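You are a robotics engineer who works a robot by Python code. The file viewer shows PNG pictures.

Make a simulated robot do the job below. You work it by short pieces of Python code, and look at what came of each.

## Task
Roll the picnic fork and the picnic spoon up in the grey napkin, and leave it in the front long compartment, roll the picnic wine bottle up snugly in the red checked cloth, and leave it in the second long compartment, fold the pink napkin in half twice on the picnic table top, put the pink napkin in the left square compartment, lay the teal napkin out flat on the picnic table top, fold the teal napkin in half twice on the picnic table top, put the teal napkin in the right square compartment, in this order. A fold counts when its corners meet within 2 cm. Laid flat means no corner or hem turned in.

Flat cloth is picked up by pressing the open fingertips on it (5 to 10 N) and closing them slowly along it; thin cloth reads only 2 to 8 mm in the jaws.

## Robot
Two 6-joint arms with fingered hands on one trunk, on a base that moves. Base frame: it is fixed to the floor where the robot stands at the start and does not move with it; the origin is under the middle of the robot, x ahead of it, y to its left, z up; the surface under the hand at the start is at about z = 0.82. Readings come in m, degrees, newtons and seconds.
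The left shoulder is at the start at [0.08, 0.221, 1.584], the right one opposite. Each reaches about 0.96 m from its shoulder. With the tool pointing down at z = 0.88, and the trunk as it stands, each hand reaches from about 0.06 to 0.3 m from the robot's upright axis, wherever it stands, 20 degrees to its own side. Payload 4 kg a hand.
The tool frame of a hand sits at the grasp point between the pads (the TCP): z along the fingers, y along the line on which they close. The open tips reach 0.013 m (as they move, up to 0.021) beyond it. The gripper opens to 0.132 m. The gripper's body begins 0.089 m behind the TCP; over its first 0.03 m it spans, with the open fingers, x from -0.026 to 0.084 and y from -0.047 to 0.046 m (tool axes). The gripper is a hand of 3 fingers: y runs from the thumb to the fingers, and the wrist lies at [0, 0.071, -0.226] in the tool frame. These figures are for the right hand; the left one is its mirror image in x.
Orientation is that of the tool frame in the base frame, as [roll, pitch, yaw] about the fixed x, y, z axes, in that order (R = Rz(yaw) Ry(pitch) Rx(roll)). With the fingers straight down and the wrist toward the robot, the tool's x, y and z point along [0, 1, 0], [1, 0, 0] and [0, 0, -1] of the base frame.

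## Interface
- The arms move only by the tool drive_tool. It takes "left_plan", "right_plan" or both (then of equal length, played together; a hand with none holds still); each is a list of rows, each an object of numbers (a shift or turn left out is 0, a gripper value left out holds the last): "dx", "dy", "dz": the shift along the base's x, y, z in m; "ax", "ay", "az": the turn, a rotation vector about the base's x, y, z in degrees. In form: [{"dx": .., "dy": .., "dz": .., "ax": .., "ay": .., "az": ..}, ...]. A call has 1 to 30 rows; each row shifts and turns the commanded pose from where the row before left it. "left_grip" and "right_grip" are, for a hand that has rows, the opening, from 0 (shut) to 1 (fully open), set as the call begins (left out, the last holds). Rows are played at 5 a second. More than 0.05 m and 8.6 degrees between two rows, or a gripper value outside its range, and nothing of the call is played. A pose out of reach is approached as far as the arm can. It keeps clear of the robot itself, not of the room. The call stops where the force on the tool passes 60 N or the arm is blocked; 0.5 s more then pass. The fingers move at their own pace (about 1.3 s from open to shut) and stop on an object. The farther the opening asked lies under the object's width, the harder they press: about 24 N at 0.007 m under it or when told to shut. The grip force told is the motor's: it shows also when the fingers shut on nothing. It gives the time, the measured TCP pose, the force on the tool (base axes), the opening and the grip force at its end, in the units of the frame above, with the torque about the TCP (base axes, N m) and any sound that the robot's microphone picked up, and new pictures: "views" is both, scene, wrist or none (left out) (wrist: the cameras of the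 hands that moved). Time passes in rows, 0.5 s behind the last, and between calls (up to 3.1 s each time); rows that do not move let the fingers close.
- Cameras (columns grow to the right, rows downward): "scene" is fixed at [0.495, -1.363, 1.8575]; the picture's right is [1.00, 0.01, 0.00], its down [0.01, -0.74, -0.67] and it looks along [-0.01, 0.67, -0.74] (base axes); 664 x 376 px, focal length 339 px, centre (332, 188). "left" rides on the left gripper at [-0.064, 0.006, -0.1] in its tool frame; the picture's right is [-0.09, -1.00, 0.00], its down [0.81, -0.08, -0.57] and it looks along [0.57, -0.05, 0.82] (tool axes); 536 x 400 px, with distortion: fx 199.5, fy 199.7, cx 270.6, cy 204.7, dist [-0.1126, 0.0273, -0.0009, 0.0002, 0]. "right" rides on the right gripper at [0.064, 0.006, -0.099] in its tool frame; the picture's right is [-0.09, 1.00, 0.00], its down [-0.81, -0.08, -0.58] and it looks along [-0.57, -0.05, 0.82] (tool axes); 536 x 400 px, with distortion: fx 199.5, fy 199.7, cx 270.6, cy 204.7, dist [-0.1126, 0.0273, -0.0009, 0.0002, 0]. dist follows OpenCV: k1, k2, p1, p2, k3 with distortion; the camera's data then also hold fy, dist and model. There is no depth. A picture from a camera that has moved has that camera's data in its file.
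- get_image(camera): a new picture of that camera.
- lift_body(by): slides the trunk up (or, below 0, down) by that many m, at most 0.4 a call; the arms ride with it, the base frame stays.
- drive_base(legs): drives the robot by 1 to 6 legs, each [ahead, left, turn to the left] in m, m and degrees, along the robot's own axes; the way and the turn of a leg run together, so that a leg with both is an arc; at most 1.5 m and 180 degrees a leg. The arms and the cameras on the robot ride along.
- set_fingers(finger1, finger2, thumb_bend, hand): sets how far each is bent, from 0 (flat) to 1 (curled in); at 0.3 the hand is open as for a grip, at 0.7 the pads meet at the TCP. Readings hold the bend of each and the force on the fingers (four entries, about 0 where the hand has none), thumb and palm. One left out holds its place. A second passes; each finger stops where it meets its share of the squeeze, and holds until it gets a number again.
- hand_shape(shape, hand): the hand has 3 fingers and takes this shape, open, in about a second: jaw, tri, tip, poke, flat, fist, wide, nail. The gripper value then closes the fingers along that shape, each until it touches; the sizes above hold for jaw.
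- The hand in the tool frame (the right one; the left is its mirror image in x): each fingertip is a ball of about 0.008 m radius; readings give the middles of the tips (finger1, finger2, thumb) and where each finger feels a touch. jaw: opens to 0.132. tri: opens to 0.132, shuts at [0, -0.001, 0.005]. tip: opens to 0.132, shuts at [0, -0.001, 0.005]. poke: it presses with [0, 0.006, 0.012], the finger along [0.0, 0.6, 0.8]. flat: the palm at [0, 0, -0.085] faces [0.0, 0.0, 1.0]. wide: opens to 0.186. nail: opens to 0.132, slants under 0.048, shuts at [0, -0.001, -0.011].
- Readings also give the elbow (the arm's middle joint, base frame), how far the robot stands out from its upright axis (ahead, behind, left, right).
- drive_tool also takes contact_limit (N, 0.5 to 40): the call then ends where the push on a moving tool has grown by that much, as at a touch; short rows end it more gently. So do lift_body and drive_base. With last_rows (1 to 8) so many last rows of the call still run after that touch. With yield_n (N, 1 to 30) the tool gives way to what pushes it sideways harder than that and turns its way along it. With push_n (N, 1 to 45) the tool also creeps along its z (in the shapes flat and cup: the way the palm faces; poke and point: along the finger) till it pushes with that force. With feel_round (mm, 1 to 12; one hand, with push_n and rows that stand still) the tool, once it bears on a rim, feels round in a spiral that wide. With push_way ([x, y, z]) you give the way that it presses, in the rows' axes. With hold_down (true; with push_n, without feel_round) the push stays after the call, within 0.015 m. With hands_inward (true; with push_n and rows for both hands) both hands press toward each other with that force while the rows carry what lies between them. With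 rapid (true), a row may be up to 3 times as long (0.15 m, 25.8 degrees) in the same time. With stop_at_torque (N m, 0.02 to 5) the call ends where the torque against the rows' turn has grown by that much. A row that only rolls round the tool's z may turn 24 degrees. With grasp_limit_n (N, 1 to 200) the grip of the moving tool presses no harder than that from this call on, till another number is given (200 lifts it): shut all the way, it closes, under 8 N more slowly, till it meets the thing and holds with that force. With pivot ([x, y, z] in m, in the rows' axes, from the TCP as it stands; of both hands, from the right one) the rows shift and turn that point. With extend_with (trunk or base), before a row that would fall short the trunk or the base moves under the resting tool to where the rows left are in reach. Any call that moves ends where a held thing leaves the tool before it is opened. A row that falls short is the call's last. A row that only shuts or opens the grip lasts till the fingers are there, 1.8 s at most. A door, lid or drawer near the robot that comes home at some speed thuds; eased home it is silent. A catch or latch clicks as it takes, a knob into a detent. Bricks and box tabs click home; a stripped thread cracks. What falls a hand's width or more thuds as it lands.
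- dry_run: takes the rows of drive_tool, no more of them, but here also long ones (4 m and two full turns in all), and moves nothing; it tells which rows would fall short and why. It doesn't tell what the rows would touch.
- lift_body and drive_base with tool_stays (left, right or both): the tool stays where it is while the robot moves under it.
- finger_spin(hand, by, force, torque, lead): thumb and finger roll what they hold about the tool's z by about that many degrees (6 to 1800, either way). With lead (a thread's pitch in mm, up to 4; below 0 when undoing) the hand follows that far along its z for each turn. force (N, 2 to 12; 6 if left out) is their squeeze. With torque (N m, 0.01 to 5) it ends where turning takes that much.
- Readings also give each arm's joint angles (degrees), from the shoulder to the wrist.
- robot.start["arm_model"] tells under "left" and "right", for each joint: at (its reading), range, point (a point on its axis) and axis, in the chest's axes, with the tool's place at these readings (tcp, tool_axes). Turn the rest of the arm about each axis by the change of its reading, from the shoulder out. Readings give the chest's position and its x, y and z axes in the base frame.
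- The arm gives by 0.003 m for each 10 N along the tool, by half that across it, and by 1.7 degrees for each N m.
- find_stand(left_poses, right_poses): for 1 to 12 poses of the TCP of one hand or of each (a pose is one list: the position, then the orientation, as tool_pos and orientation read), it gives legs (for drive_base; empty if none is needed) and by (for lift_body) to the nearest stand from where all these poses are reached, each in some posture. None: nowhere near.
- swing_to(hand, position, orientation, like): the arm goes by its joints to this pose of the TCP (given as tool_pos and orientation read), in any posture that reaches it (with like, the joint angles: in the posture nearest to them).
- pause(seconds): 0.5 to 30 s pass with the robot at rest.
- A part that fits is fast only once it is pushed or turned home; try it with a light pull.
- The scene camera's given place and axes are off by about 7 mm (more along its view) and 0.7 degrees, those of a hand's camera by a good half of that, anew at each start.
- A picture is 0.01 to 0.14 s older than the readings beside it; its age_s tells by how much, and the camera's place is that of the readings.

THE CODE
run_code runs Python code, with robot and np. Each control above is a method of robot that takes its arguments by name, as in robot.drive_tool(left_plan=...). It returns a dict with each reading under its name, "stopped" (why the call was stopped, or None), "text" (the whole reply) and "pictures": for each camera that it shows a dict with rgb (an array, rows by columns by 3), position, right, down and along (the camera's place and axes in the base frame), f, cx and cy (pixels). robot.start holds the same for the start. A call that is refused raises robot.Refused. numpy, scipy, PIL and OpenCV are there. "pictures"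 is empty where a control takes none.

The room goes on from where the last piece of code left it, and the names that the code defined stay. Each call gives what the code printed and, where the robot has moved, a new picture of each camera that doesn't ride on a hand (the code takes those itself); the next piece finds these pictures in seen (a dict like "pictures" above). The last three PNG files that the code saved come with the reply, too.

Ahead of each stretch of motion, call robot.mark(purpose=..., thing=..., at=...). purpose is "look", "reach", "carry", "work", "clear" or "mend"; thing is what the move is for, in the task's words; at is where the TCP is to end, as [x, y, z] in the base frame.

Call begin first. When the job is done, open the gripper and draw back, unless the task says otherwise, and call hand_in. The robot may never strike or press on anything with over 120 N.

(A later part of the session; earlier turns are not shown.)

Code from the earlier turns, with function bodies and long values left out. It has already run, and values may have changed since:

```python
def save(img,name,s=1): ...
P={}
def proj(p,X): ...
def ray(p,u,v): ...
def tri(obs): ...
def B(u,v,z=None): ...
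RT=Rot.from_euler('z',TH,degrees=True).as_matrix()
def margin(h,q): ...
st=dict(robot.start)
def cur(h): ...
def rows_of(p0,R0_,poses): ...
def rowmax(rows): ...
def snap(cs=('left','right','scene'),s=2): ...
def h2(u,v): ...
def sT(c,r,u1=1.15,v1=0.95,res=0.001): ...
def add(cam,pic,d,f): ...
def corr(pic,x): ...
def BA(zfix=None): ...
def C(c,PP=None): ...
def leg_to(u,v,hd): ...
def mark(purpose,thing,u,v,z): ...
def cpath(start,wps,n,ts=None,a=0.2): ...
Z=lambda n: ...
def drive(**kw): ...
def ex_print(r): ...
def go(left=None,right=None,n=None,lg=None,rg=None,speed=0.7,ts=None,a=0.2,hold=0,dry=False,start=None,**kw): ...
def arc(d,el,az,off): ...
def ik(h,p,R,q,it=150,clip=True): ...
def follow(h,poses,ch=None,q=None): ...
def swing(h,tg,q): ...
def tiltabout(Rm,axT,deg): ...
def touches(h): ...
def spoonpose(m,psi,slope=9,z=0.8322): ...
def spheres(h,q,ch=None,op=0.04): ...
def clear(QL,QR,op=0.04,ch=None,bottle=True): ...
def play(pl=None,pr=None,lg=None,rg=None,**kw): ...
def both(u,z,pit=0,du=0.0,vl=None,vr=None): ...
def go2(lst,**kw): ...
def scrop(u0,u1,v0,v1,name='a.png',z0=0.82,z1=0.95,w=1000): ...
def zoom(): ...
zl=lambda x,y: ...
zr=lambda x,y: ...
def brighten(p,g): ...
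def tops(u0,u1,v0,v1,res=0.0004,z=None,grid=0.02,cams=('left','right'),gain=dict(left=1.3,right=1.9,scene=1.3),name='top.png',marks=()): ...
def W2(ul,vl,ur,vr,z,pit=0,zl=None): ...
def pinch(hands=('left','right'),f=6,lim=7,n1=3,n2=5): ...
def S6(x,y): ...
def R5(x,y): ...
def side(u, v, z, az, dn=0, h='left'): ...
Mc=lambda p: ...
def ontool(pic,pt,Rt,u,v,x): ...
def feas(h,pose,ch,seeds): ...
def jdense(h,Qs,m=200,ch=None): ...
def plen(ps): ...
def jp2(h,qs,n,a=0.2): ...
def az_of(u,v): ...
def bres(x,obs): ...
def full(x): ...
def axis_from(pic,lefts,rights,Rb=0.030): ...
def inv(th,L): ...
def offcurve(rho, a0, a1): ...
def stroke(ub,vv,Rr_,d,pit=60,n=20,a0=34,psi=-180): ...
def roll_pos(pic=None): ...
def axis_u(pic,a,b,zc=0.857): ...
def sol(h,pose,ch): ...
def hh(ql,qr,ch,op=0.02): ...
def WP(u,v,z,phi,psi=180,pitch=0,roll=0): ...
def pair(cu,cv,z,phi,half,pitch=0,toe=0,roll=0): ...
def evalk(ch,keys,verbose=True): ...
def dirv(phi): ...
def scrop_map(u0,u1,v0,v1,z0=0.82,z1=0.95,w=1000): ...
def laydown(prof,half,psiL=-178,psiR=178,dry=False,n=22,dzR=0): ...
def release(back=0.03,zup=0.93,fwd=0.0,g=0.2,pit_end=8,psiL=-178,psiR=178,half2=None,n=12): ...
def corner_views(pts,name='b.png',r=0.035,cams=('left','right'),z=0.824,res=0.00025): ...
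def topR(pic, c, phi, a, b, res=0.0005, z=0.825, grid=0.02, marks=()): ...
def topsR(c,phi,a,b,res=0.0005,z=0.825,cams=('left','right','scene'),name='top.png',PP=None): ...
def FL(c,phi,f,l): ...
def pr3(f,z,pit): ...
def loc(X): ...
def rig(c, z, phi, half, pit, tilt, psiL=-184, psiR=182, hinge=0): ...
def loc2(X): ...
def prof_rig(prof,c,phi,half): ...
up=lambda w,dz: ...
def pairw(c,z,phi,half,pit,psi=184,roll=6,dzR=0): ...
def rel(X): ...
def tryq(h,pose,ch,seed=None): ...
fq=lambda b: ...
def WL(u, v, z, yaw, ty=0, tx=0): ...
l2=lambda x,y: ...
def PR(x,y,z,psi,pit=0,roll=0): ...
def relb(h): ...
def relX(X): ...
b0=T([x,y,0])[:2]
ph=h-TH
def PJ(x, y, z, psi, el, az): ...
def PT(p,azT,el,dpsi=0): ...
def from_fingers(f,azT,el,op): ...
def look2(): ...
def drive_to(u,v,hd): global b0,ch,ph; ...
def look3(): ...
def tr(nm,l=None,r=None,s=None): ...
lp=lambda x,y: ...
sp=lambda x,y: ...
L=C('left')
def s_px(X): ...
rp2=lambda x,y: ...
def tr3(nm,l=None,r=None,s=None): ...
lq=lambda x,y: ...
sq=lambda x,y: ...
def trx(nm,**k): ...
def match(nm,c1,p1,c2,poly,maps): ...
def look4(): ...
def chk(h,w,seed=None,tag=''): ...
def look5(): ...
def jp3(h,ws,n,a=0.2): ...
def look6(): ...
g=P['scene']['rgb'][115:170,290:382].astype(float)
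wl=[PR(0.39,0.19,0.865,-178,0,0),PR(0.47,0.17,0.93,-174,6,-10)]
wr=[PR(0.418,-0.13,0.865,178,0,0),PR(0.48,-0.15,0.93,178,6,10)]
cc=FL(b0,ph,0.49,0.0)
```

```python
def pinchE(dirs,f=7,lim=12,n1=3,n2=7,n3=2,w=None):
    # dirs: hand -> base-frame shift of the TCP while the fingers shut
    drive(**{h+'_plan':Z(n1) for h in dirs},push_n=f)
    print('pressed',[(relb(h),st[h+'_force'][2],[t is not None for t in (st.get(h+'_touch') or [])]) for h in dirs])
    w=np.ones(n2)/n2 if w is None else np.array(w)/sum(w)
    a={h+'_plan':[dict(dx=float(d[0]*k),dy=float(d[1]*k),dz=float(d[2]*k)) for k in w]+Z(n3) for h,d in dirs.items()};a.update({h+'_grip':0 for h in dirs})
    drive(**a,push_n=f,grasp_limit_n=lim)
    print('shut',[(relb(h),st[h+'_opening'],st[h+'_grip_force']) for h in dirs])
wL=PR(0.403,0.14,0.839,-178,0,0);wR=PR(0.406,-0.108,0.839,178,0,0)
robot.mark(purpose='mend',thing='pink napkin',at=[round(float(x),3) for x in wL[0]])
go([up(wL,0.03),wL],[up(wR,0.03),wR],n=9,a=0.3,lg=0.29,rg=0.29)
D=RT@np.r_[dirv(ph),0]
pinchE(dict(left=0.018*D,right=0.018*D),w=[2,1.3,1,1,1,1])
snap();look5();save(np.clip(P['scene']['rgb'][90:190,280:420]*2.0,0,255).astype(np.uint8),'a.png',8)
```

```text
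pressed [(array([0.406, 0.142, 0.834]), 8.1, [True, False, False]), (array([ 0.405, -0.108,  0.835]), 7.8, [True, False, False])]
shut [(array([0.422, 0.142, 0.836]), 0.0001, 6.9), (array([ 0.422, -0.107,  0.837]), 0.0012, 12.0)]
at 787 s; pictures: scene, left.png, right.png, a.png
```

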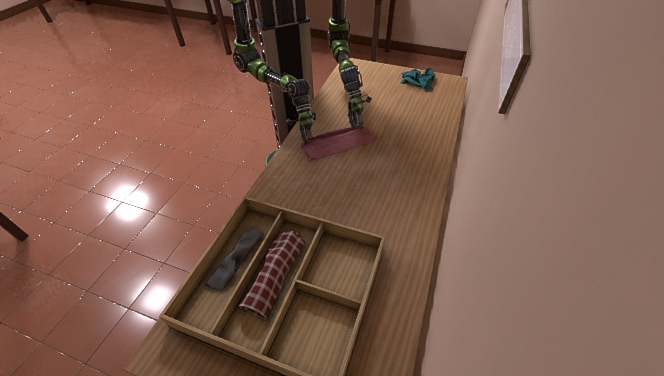

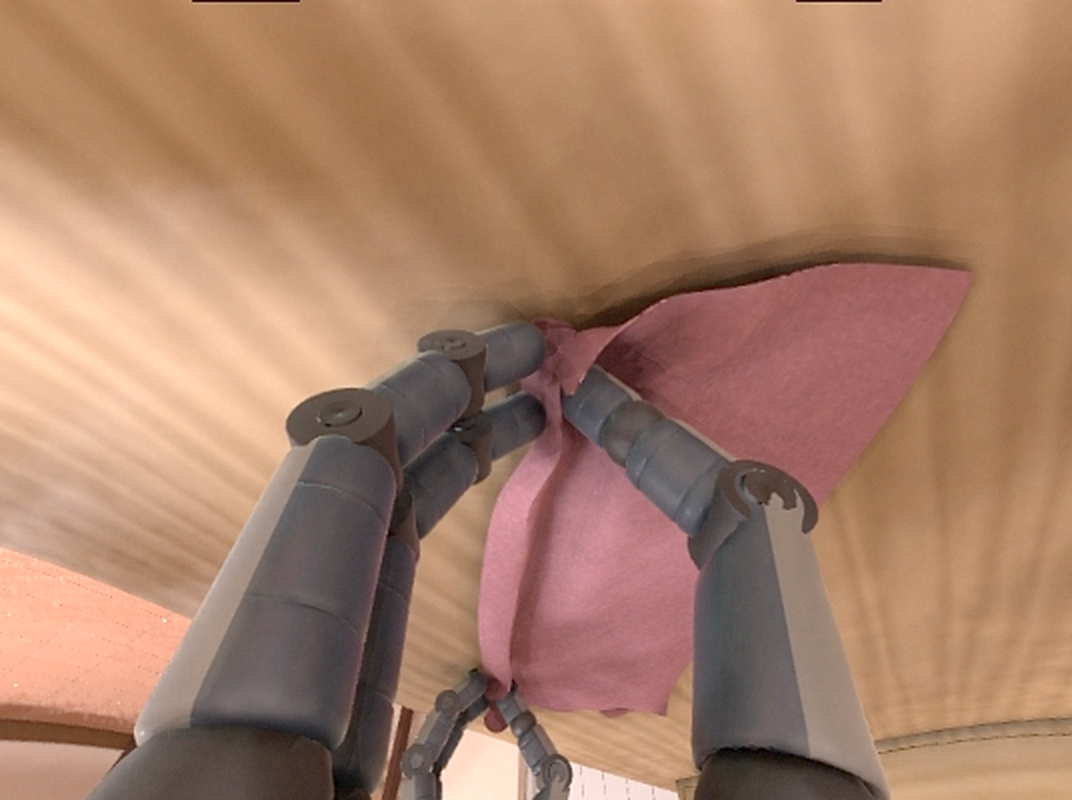

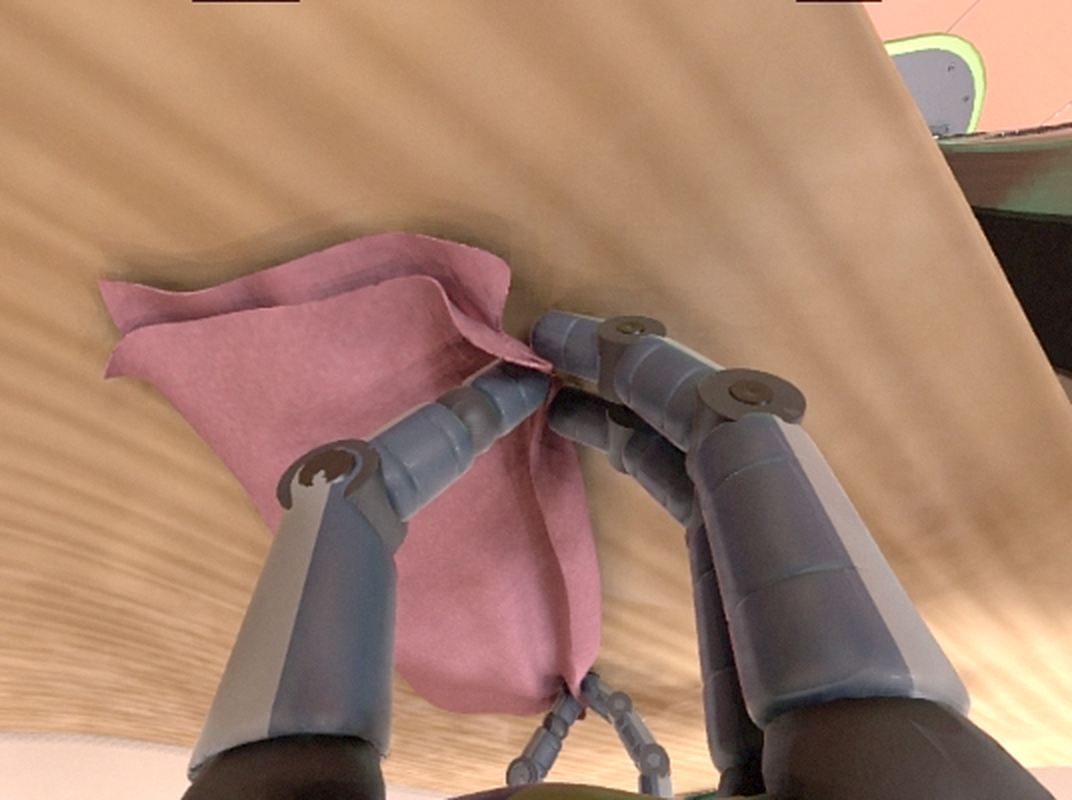

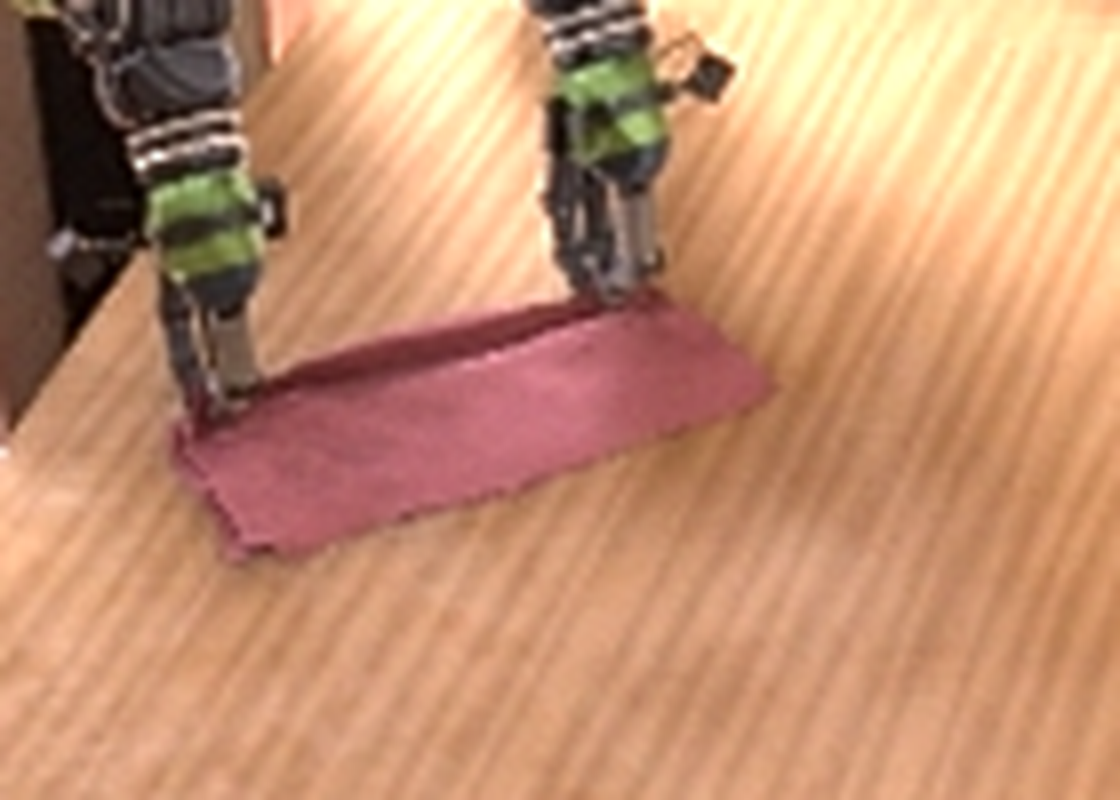

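```python
wl=[PR(0.43,0.14,0.89,-178,0,0),PR(0.44,0.132,0.97,-178,0,0),PR(0.42,0.127,1.015,-178,0,0)]
wr=[PR(0.43,-0.111,0.89,178,0,0),PR(0.44,-0.121,0.97,178,0,0),PR(0.42,-0.127,1.015,178,0,0)]
robot.mark(purpose='mend',thing='pink napkin',at=[round(float(x),3) for x in wl[-1][0]])
go(wl,wr,n=13,a=0.25,lg=0,rg=0)
print(relb('left'),relb('right'),st['left_force'],st['right_force'])
snap();look5();save(np.clip(P['scene']['rgb'][70:170,270:390]*2.4,0,255).astype(np.uint8),'a.png',9)
```

```text
[0.421 0.127 1.012] [ 0.42  -0.127  1.009] [-0.5, -0.8, -0.9] [0.9, 0.3, 0.4]
at 791 s; pictures: scene, left.png, right.png, a.png
```

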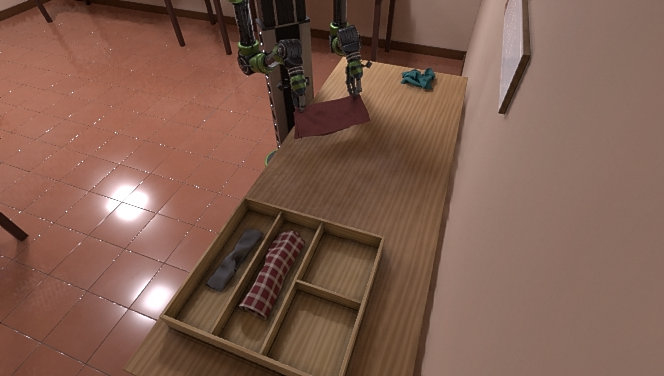

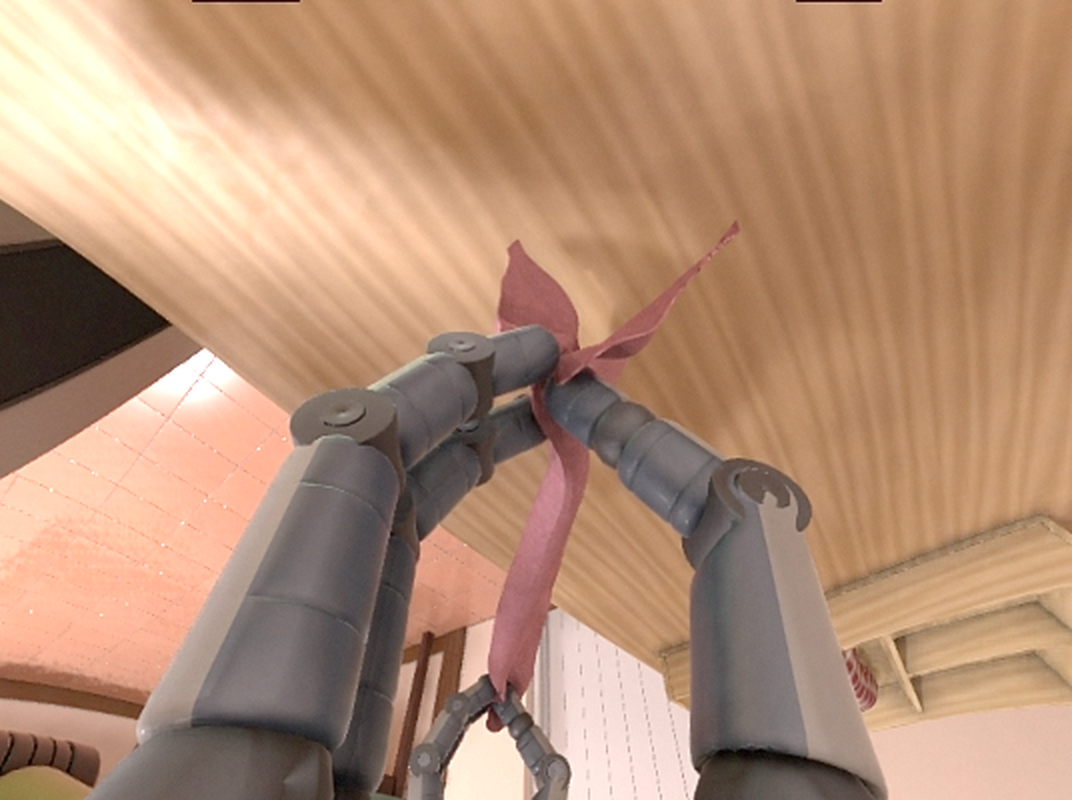

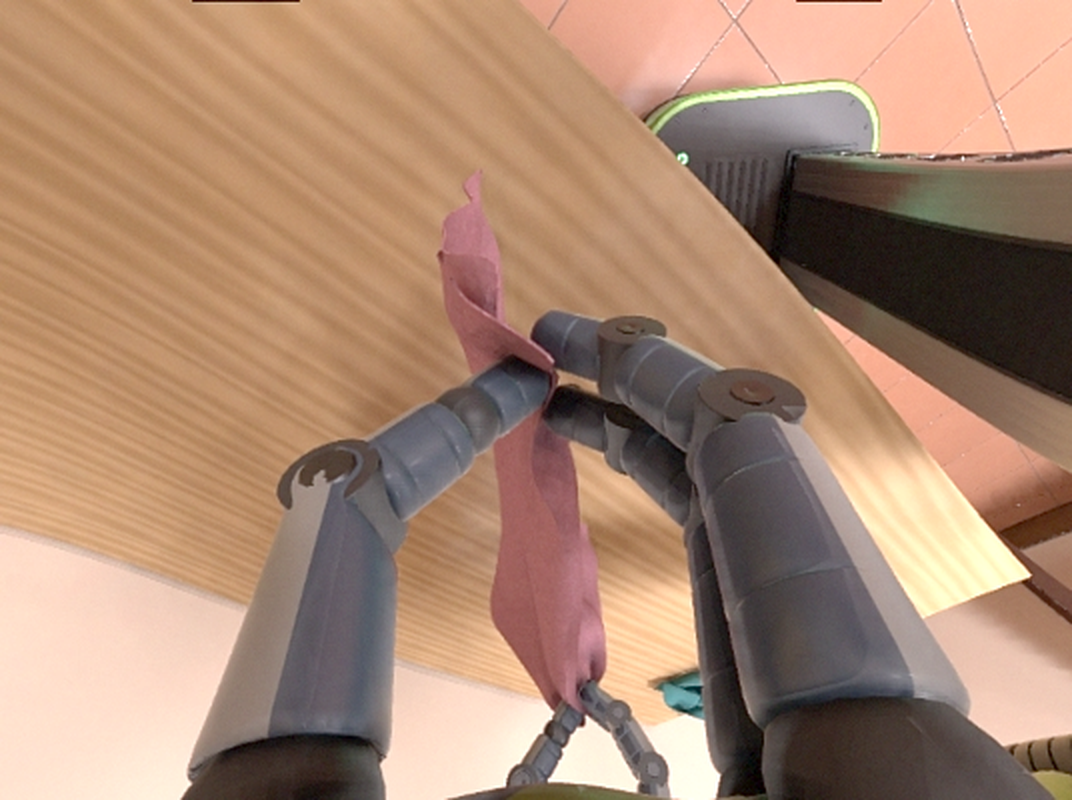

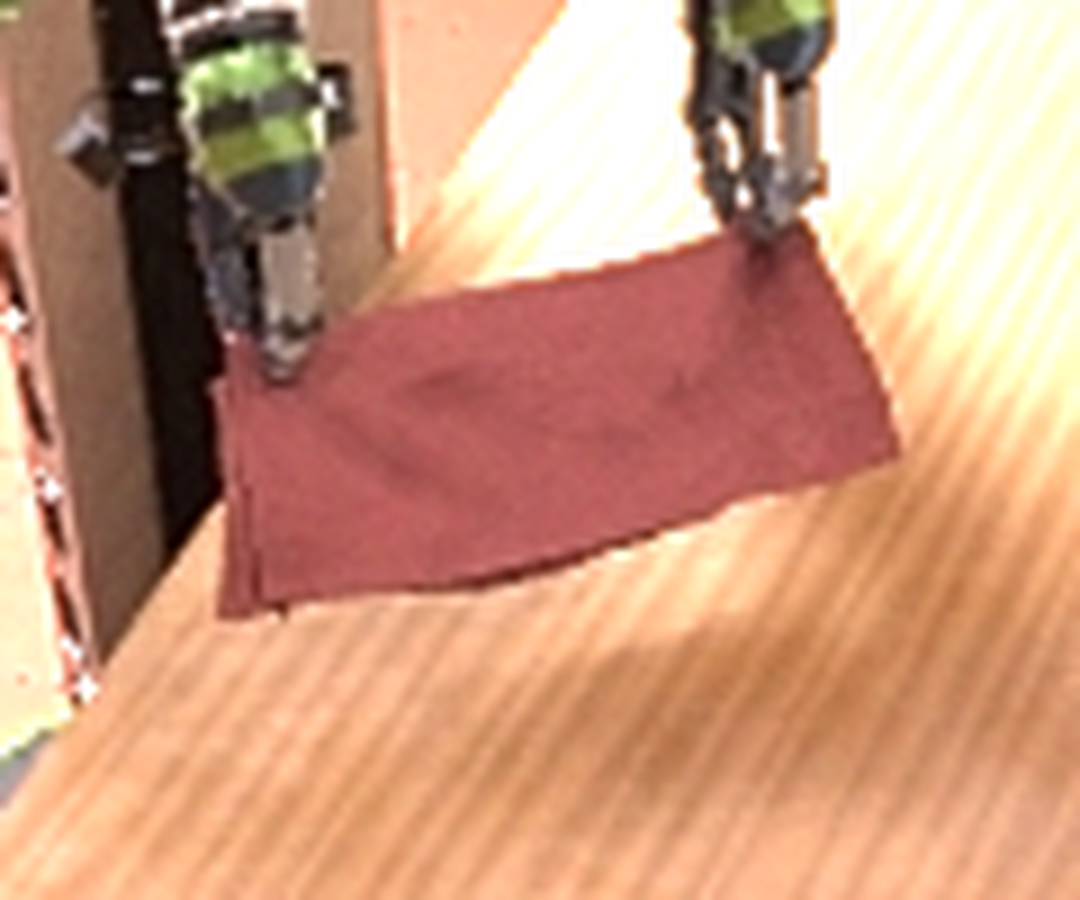

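```python
snap()
sq=lambda x,y:(270+(x+.5)/9-.5,70+(y+.5)/9-.5)
def trq(nm,**k):
    f=dict(l=('left',h2),r=('right',h2),s=('scene',sq))
    X,e=tri([(C(f[a][0]),*f[a][1](*q)) for a,q in k.items()]);print(nm,'rob',relX(X),np.round(e,4));return X
trq('Kb',l=(738,225),s=(901,457));trq('A4',r=(480,172),s=(218,618));trq('S2',r=(440,255),s=(263,600));trq('S2',r=(497,258),s=(263,600))
L=C('left')
for t in(0.2,0.22,0.24,0.26,0.28):print(t,relX(L['position']+ray(L,*h2(517,240))*t))
save(np.clip((P['right']['rgb'][70:370,190:320]/255.)**0.8*500,0,255).astype(np.uint8),'right.png',5)
save(np.clip((P['left']['rgb'][95:375,220:390]/255.)**0.8*420,0,255).astype(np.uint8),'left.png',5)
g=P['scene']['rgb'][88:145,288:376].astype(float);save(np.clip((g-10)*3.2,0,255).astype(np.uint8),'a.png',14)
```

```text
Traceback (most recent call last):
  File "code300", line 6, in <module>
    trq('Kb',l=(738,225),s=(901,457));trq('A4',r=(480,172),s=(218,618));trq('S2',r=(440,255),s=(263,600));trq('S2',r=(497,258),s=(263,600))
    ~~~^^^^^^^^^^^^^^^^^^^^^^^^^^^^^^
  File "code300", line 5, in trq
    X,e=tri([(C(f[a][0]),*f[a][1](*q)) for a,q in k.items()]);print(nm,'rob',relX(X),np.round(e,4));return X
                          ~~~~~~~^^^^
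  File "code9", line 3, in h2
    def h2(u,v):return px(u,v,2)
                       ~~^^^^^^^
TypeError: 'tuple' object is not callable
at 795 s; pictures: left.png, right.png
```

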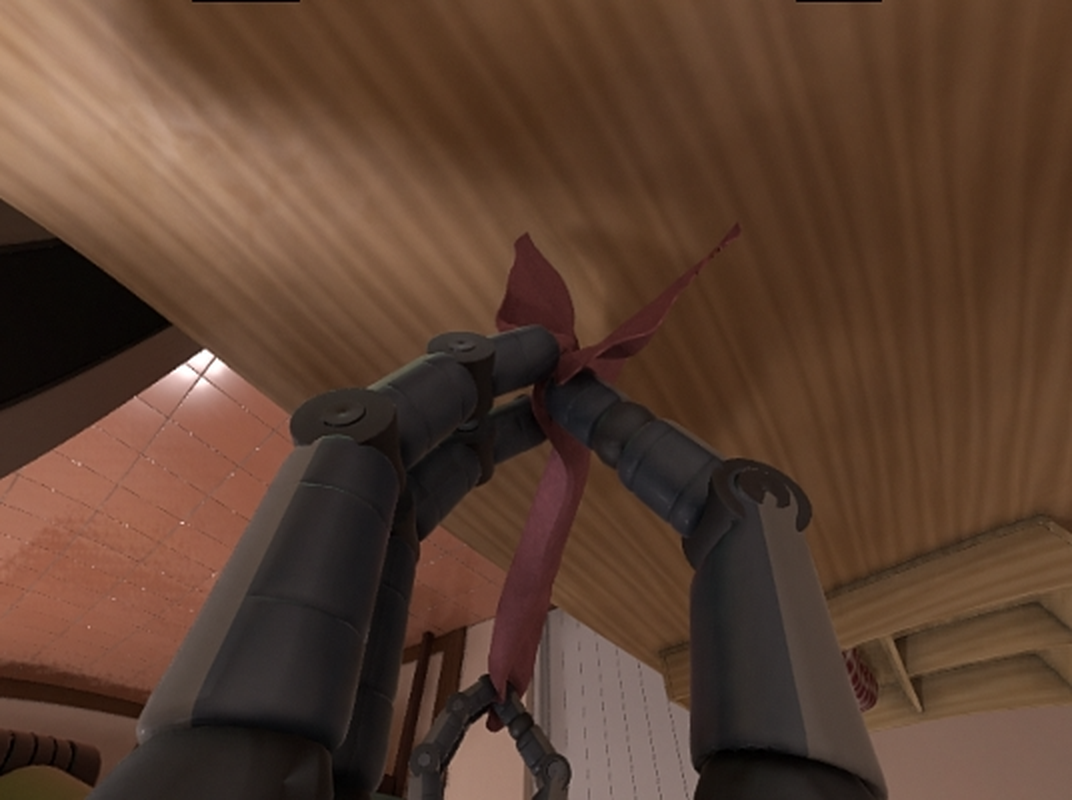

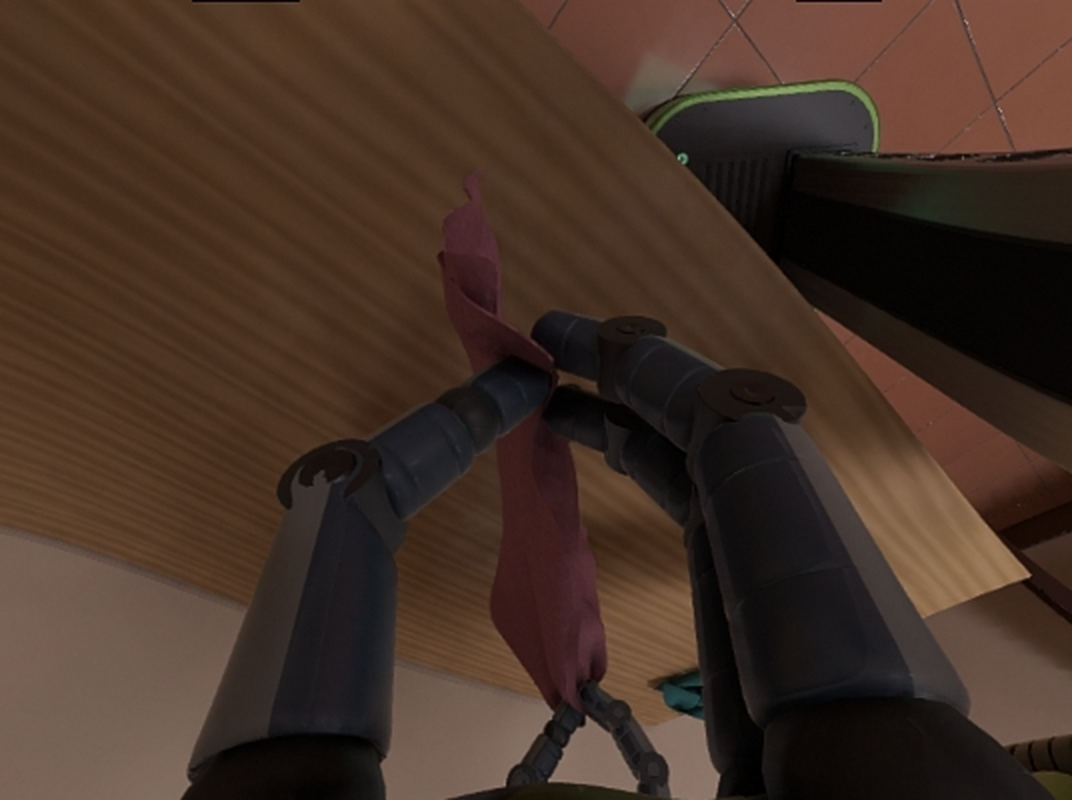

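```python
def px(u,v,s):return (u+.5)/s-.5,(v+.5)/s-.5
trq('Kb',l=(738,225),s=(901,457));trq('A4',r=(478,172),s=(218,618));trq('S2',r=(440,255),s=(263,600));trq('S2',r=(497,258),s=(263,600))
L=C('left')
for t in(0.2,0.22,0.24,0.26,0.28):print(t,relX(L['position']+ray(L,*h2(527,234))*t))
save(np.clip((P['right']['rgb'][70:370,190:320]/255.)**0.8*500,0,255).astype(np.uint8),'right.png',5)
save(np.clip((P['left']['rgb'][95:375,220:390]/255.)**0.8*420,0,255).astype(np.uint8),'left.png',5)
g=P['scene']['rgb'][88:145,288:376].astype(float);save(np.clip((g-10)*3.2,0,255).astype(np.uint8),'a.png',14)
```

```text
Kb rob [0.509 0.172 0.912] [0. 0.]
A4 rob [ 0.448 -0.179  0.887] [0.001 0.001]
S2 rob [ 0.469 -0.154  0.909] [0.006 0.006]
S2 rob [ 0.445 -0.145  0.888] [0.007 0.007]
0.2 [0.411 0.154 0.913]
0.22 [0.411 0.15  0.893]
0.24 [0.411 0.146 0.874]
0.26 [0.411 0.143 0.854]
0.28 [0.41  0.139 0.834]
at 795 s; pictures: right.png, left.png, a.png
```

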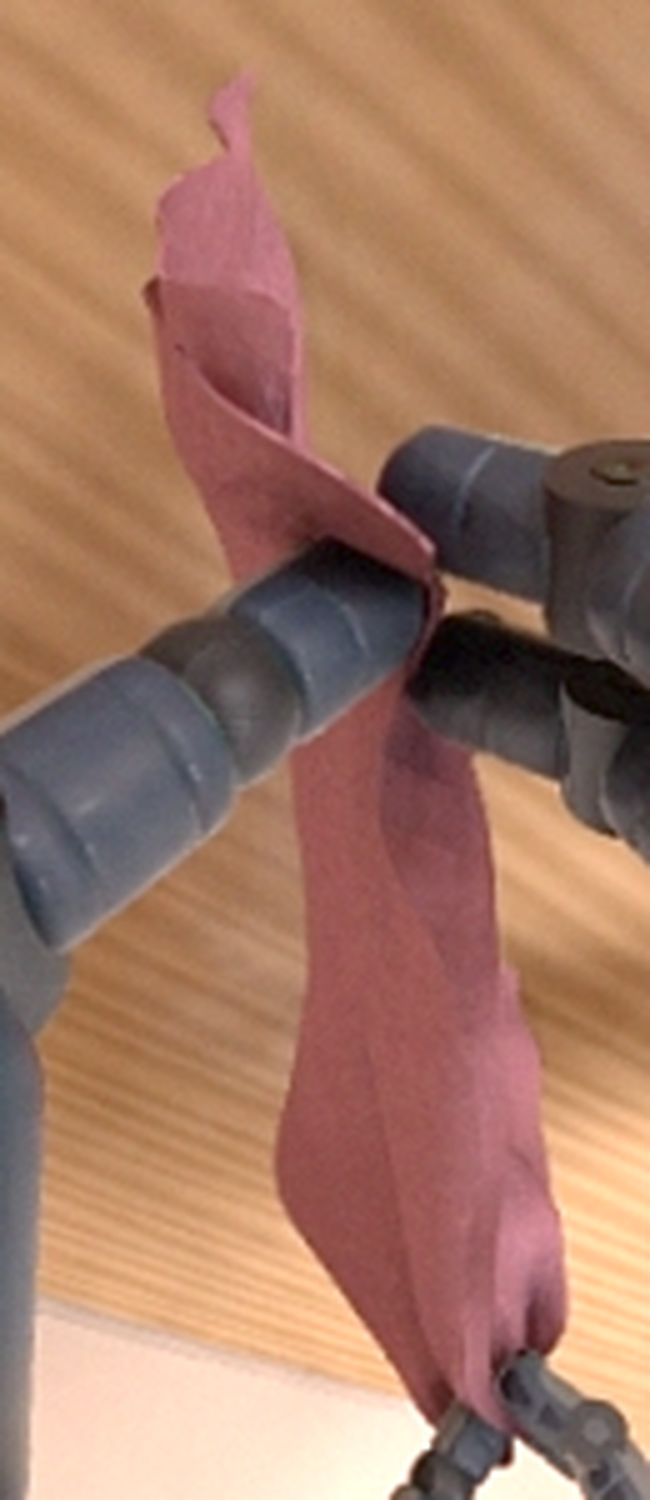

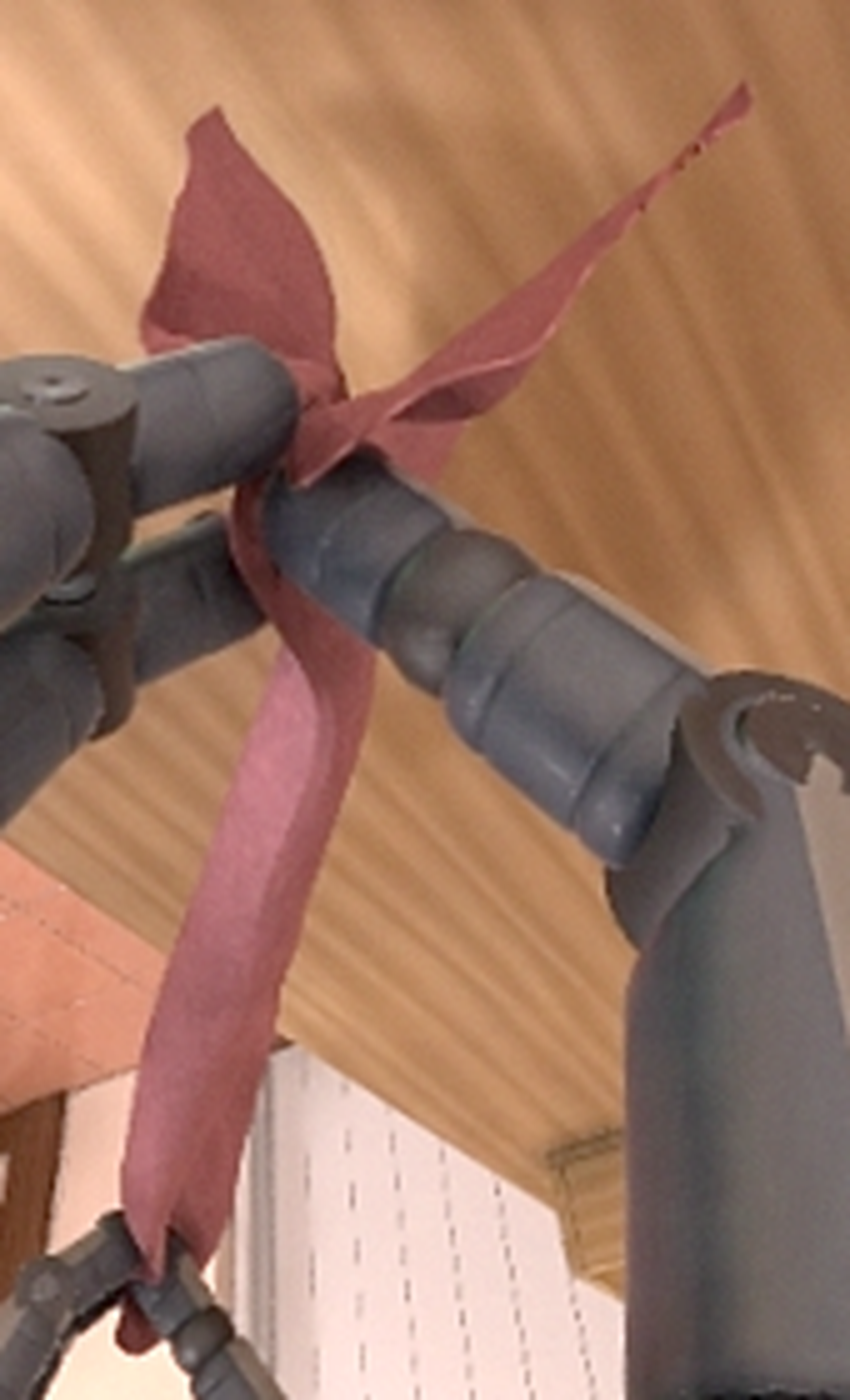

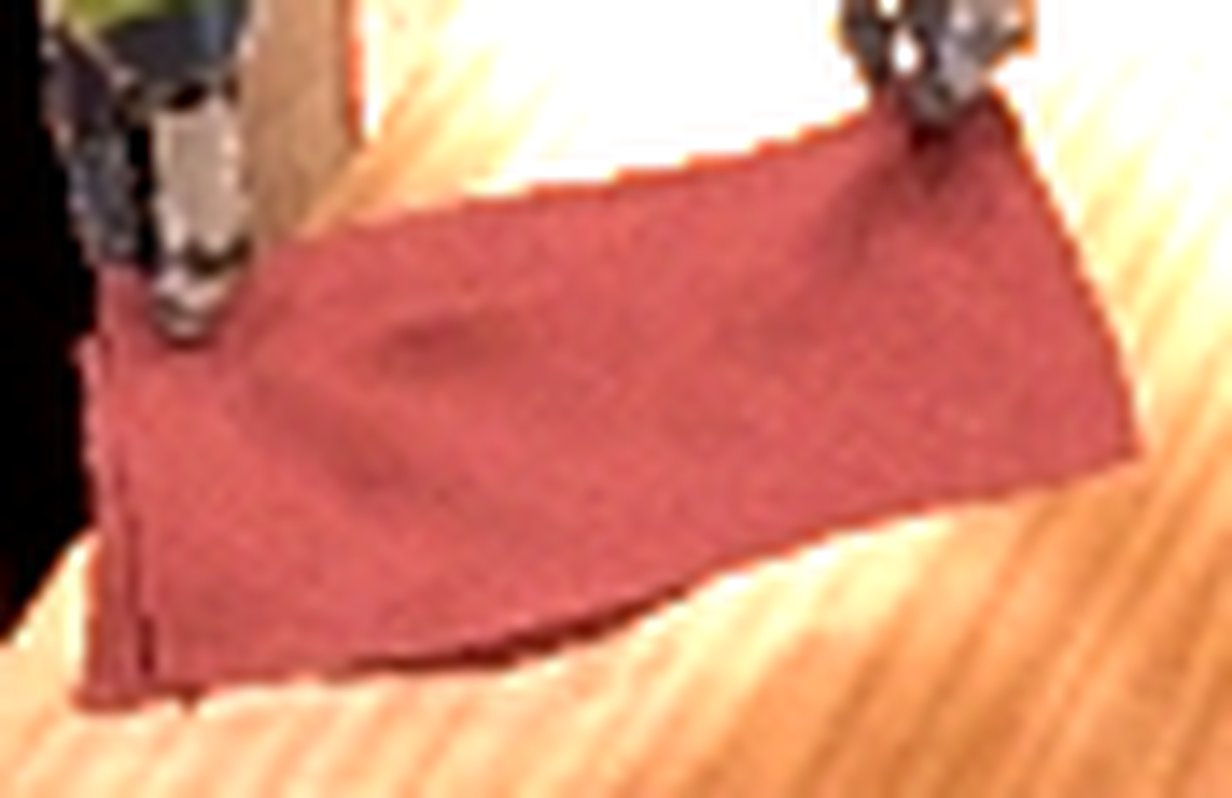

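```python
M=dict(right=lambda x,y:(190+(x+.5)/5-.5,70+(y+.5)/5-.5),left=lambda x,y:(220+(x+.5)/5-.5,95+(y+.5)/5-.5),scene=lambda x,y:(288+(x+.5)/14-.5,88+(y+.5)/14-.5))
def trm(nm,**k):
    X,e=tri([(C(c),*M[c](*q)) for c,q in k.items()]);print(nm,'rob',relX(X),np.round(e,4));return X
trm('K1',left=(217,107),right=(513,968));trm('Kb',left=(747,85),right=(278,1170),scene=(1140,457));trm('A4',right=(248,72),scene=(78,708))
trm('S2a',right=(150,285),scene=(188,708));trm('S2b',right=(290,303),scene=(155,680));trm('crease end R',right=(435,555),scene=(100,270));trm('crease end L',left=(303,485),scene=(1000,92))
for t in(0.22,0.24,0.26):
    X=L['position']+ray(L,*M['left'](217,107))*t;q=proj(C('scene'),X);q2=proj(C('right'),X);print(relX(X),((q-[288,88]+.5)*14).round(),((q2-[190,70]+.5)*5).round())
```

```text
K1 rob [0.412 0.143 0.85 ] [0.002 0.002]
Kb rob [0.509 0.171 0.914] [0.003 0.002 0.003]
A4 rob [ 0.447 -0.181  0.888] [0.001 0.001]
S2a rob [ 0.473 -0.149  0.898] [0.003 0.003]
S2b rob [ 0.445 -0.145  0.89 ] [0.008 0.008]
crease end R rob [ 0.418 -0.147  1.026] [0.002 0.002]
crease end L rob [0.431 0.144 1.016] [0.008 0.008]
[0.411 0.151 0.893] [951. 363.] [ 533. 1073.]
[0.41  0.147 0.873] [938. 413.] [ 528. 1023.]
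[0.41  0.143 0.854] [926. 462.] [524. 977.]
at 795 s; pictures: none, as the robot has not moved
```

```python
prof=[(0.53,1.025,4),(0.632,1.022,8),(0.607,0.99,10),(0.555,0.955,15),(0.505,0.918,20),(0.458,0.878,25),(0.428,0.853,28)]
wl=[PR(x,0.127,z,-176,pit,0) for x,z,pit in prof];wr=[PR(x,-0.127,z,176,pit,0) for x,z,pit in prof]
ts=np.r_[0,np.cumsum([3.2,3.6,1.7,1.6,1.6,1.7,1.7])]
for h,w in(('left',wl),('right',wr)):
    ps=cpath(cur(h),w,20,ts,0.12);Q,e=follow(h,ps);print(h,e,min(margin(h,q) for q in Q),np.abs(np.diff(Q,axis=0)).max(),Q[-1].round(),rowmax(rows_of(*cur(h),ps)))
robot.mark(purpose='work',thing='pink napkin',at=[round(float(x),3) for x in wl[-1][0]])
go(wl,wr,n=20,ts=ts,a=0.12,lg=0,rg=0)
print(relb('left'),relb('right'),st['left_force'],st['right_force'])
snap();look5();save(np.clip(P['scene']['rgb'][90:190,280:420]*2.0,0,255).astype(np.uint8),'a.png',8)
```

```text
left 9.102831308024258e-05 7.085394390972539 10.47871153307102 [ -29.  -26.  110.  -60.  -34. -110.] (np.float64(0.03478012644644378), np.float64(2.5832572992700773))
right 9.522636885141562e-05 6.8345287341492735 10.407433494555448 [ -28.  -26.  110.  -59.  -34. -111.] (np.float64(0.034780126446443696), np.float64(2.5832572992700746))
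[0.427 0.126 0.852] [ 0.428 -0.128  0.854] [-0.6, -0.6, 0.4] [-0.4, 0.0, -0.5]
at 801 s; pictures: scene, left.png, right.png, a.png
```

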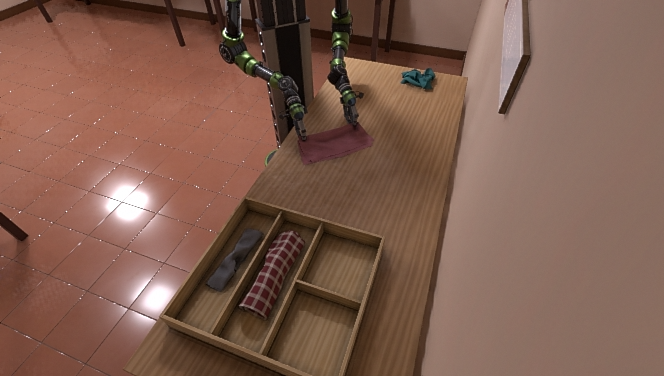

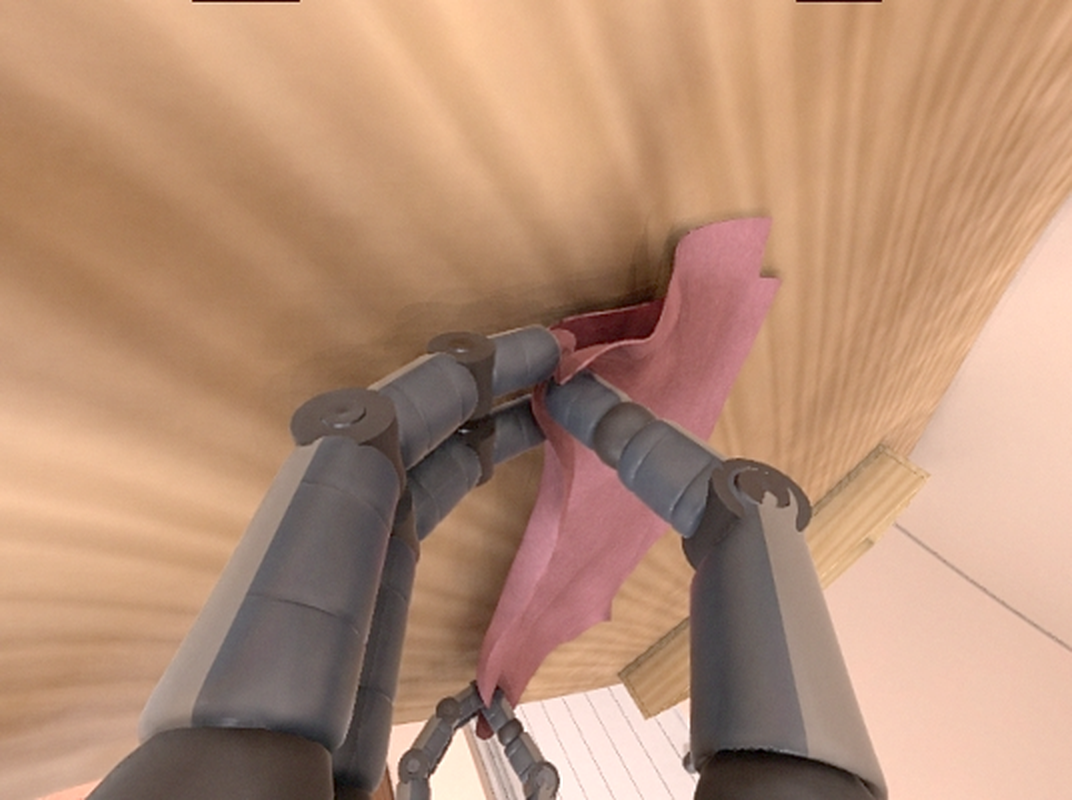

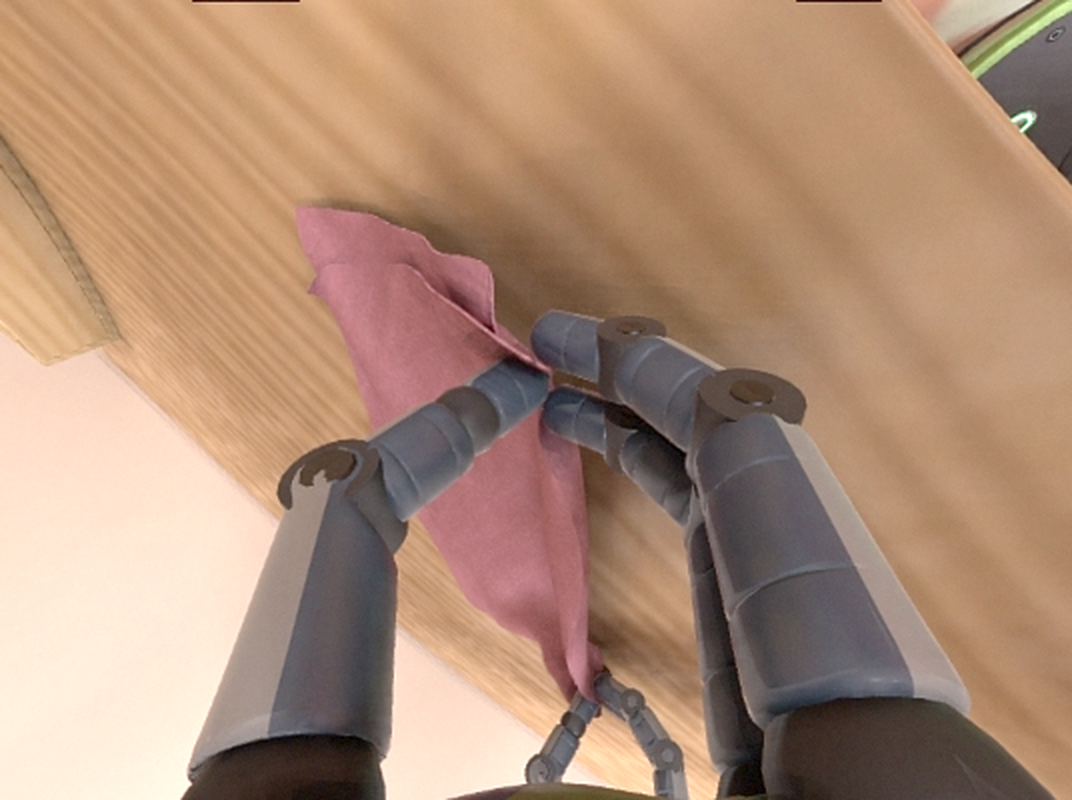

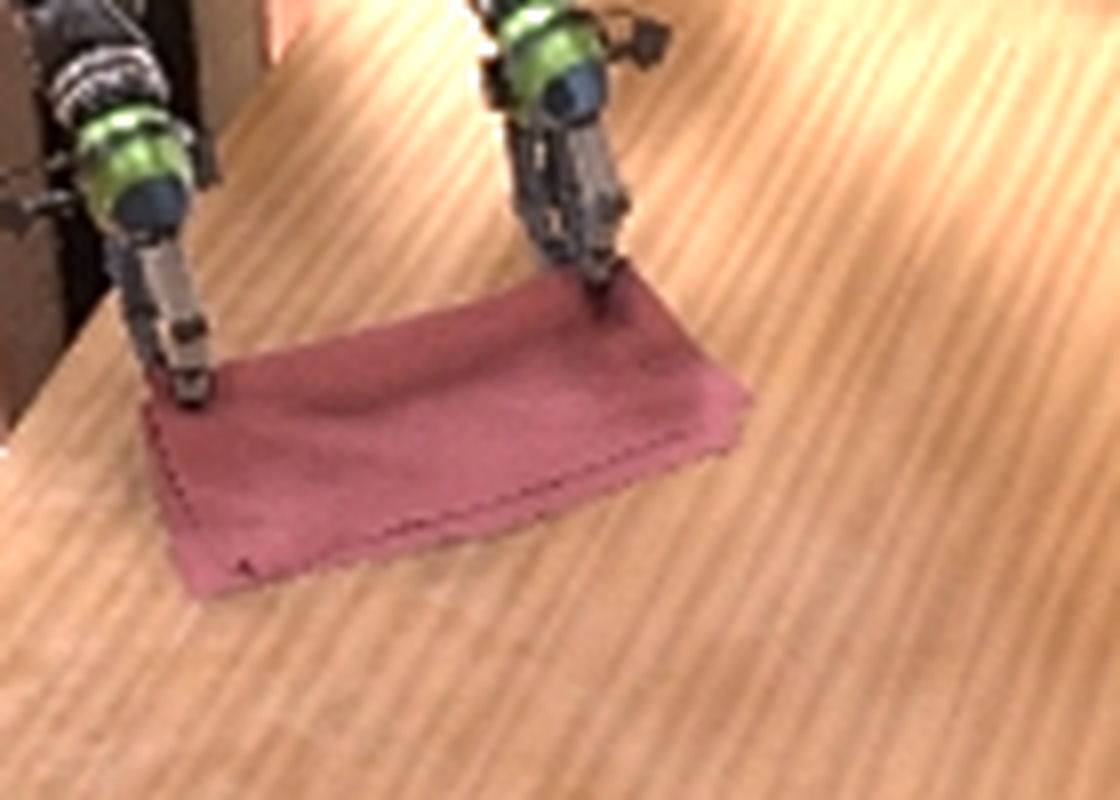

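```python
robot.mark(purpose='clear',thing='pink napkin',at=[round(float(x),3) for x in B(*FL(b0,ph,0.49,0.13),0.94)])
release(back=0.035,zup=0.94,fwd=0.06,n=14,psiL=-174,psiR=176,half2=0.135)
snap();cc=FL(b0,ph,0.49,0.0)
topsR(cc,ph,0.13,0.21,res=0.00045,cams=('left','right'),name='top.png')
save(np.clip((P['left']['rgb']/255.)**0.7*380,0,255).astype(np.uint8),'left.png',2)
save(np.clip((P['right']['rgb']/255.)**0.7*420,0,255).astype(np.uint8),'right.png',2)
```

```text
at 805 s; pictures: scene, top.png, left.png, right.png
```

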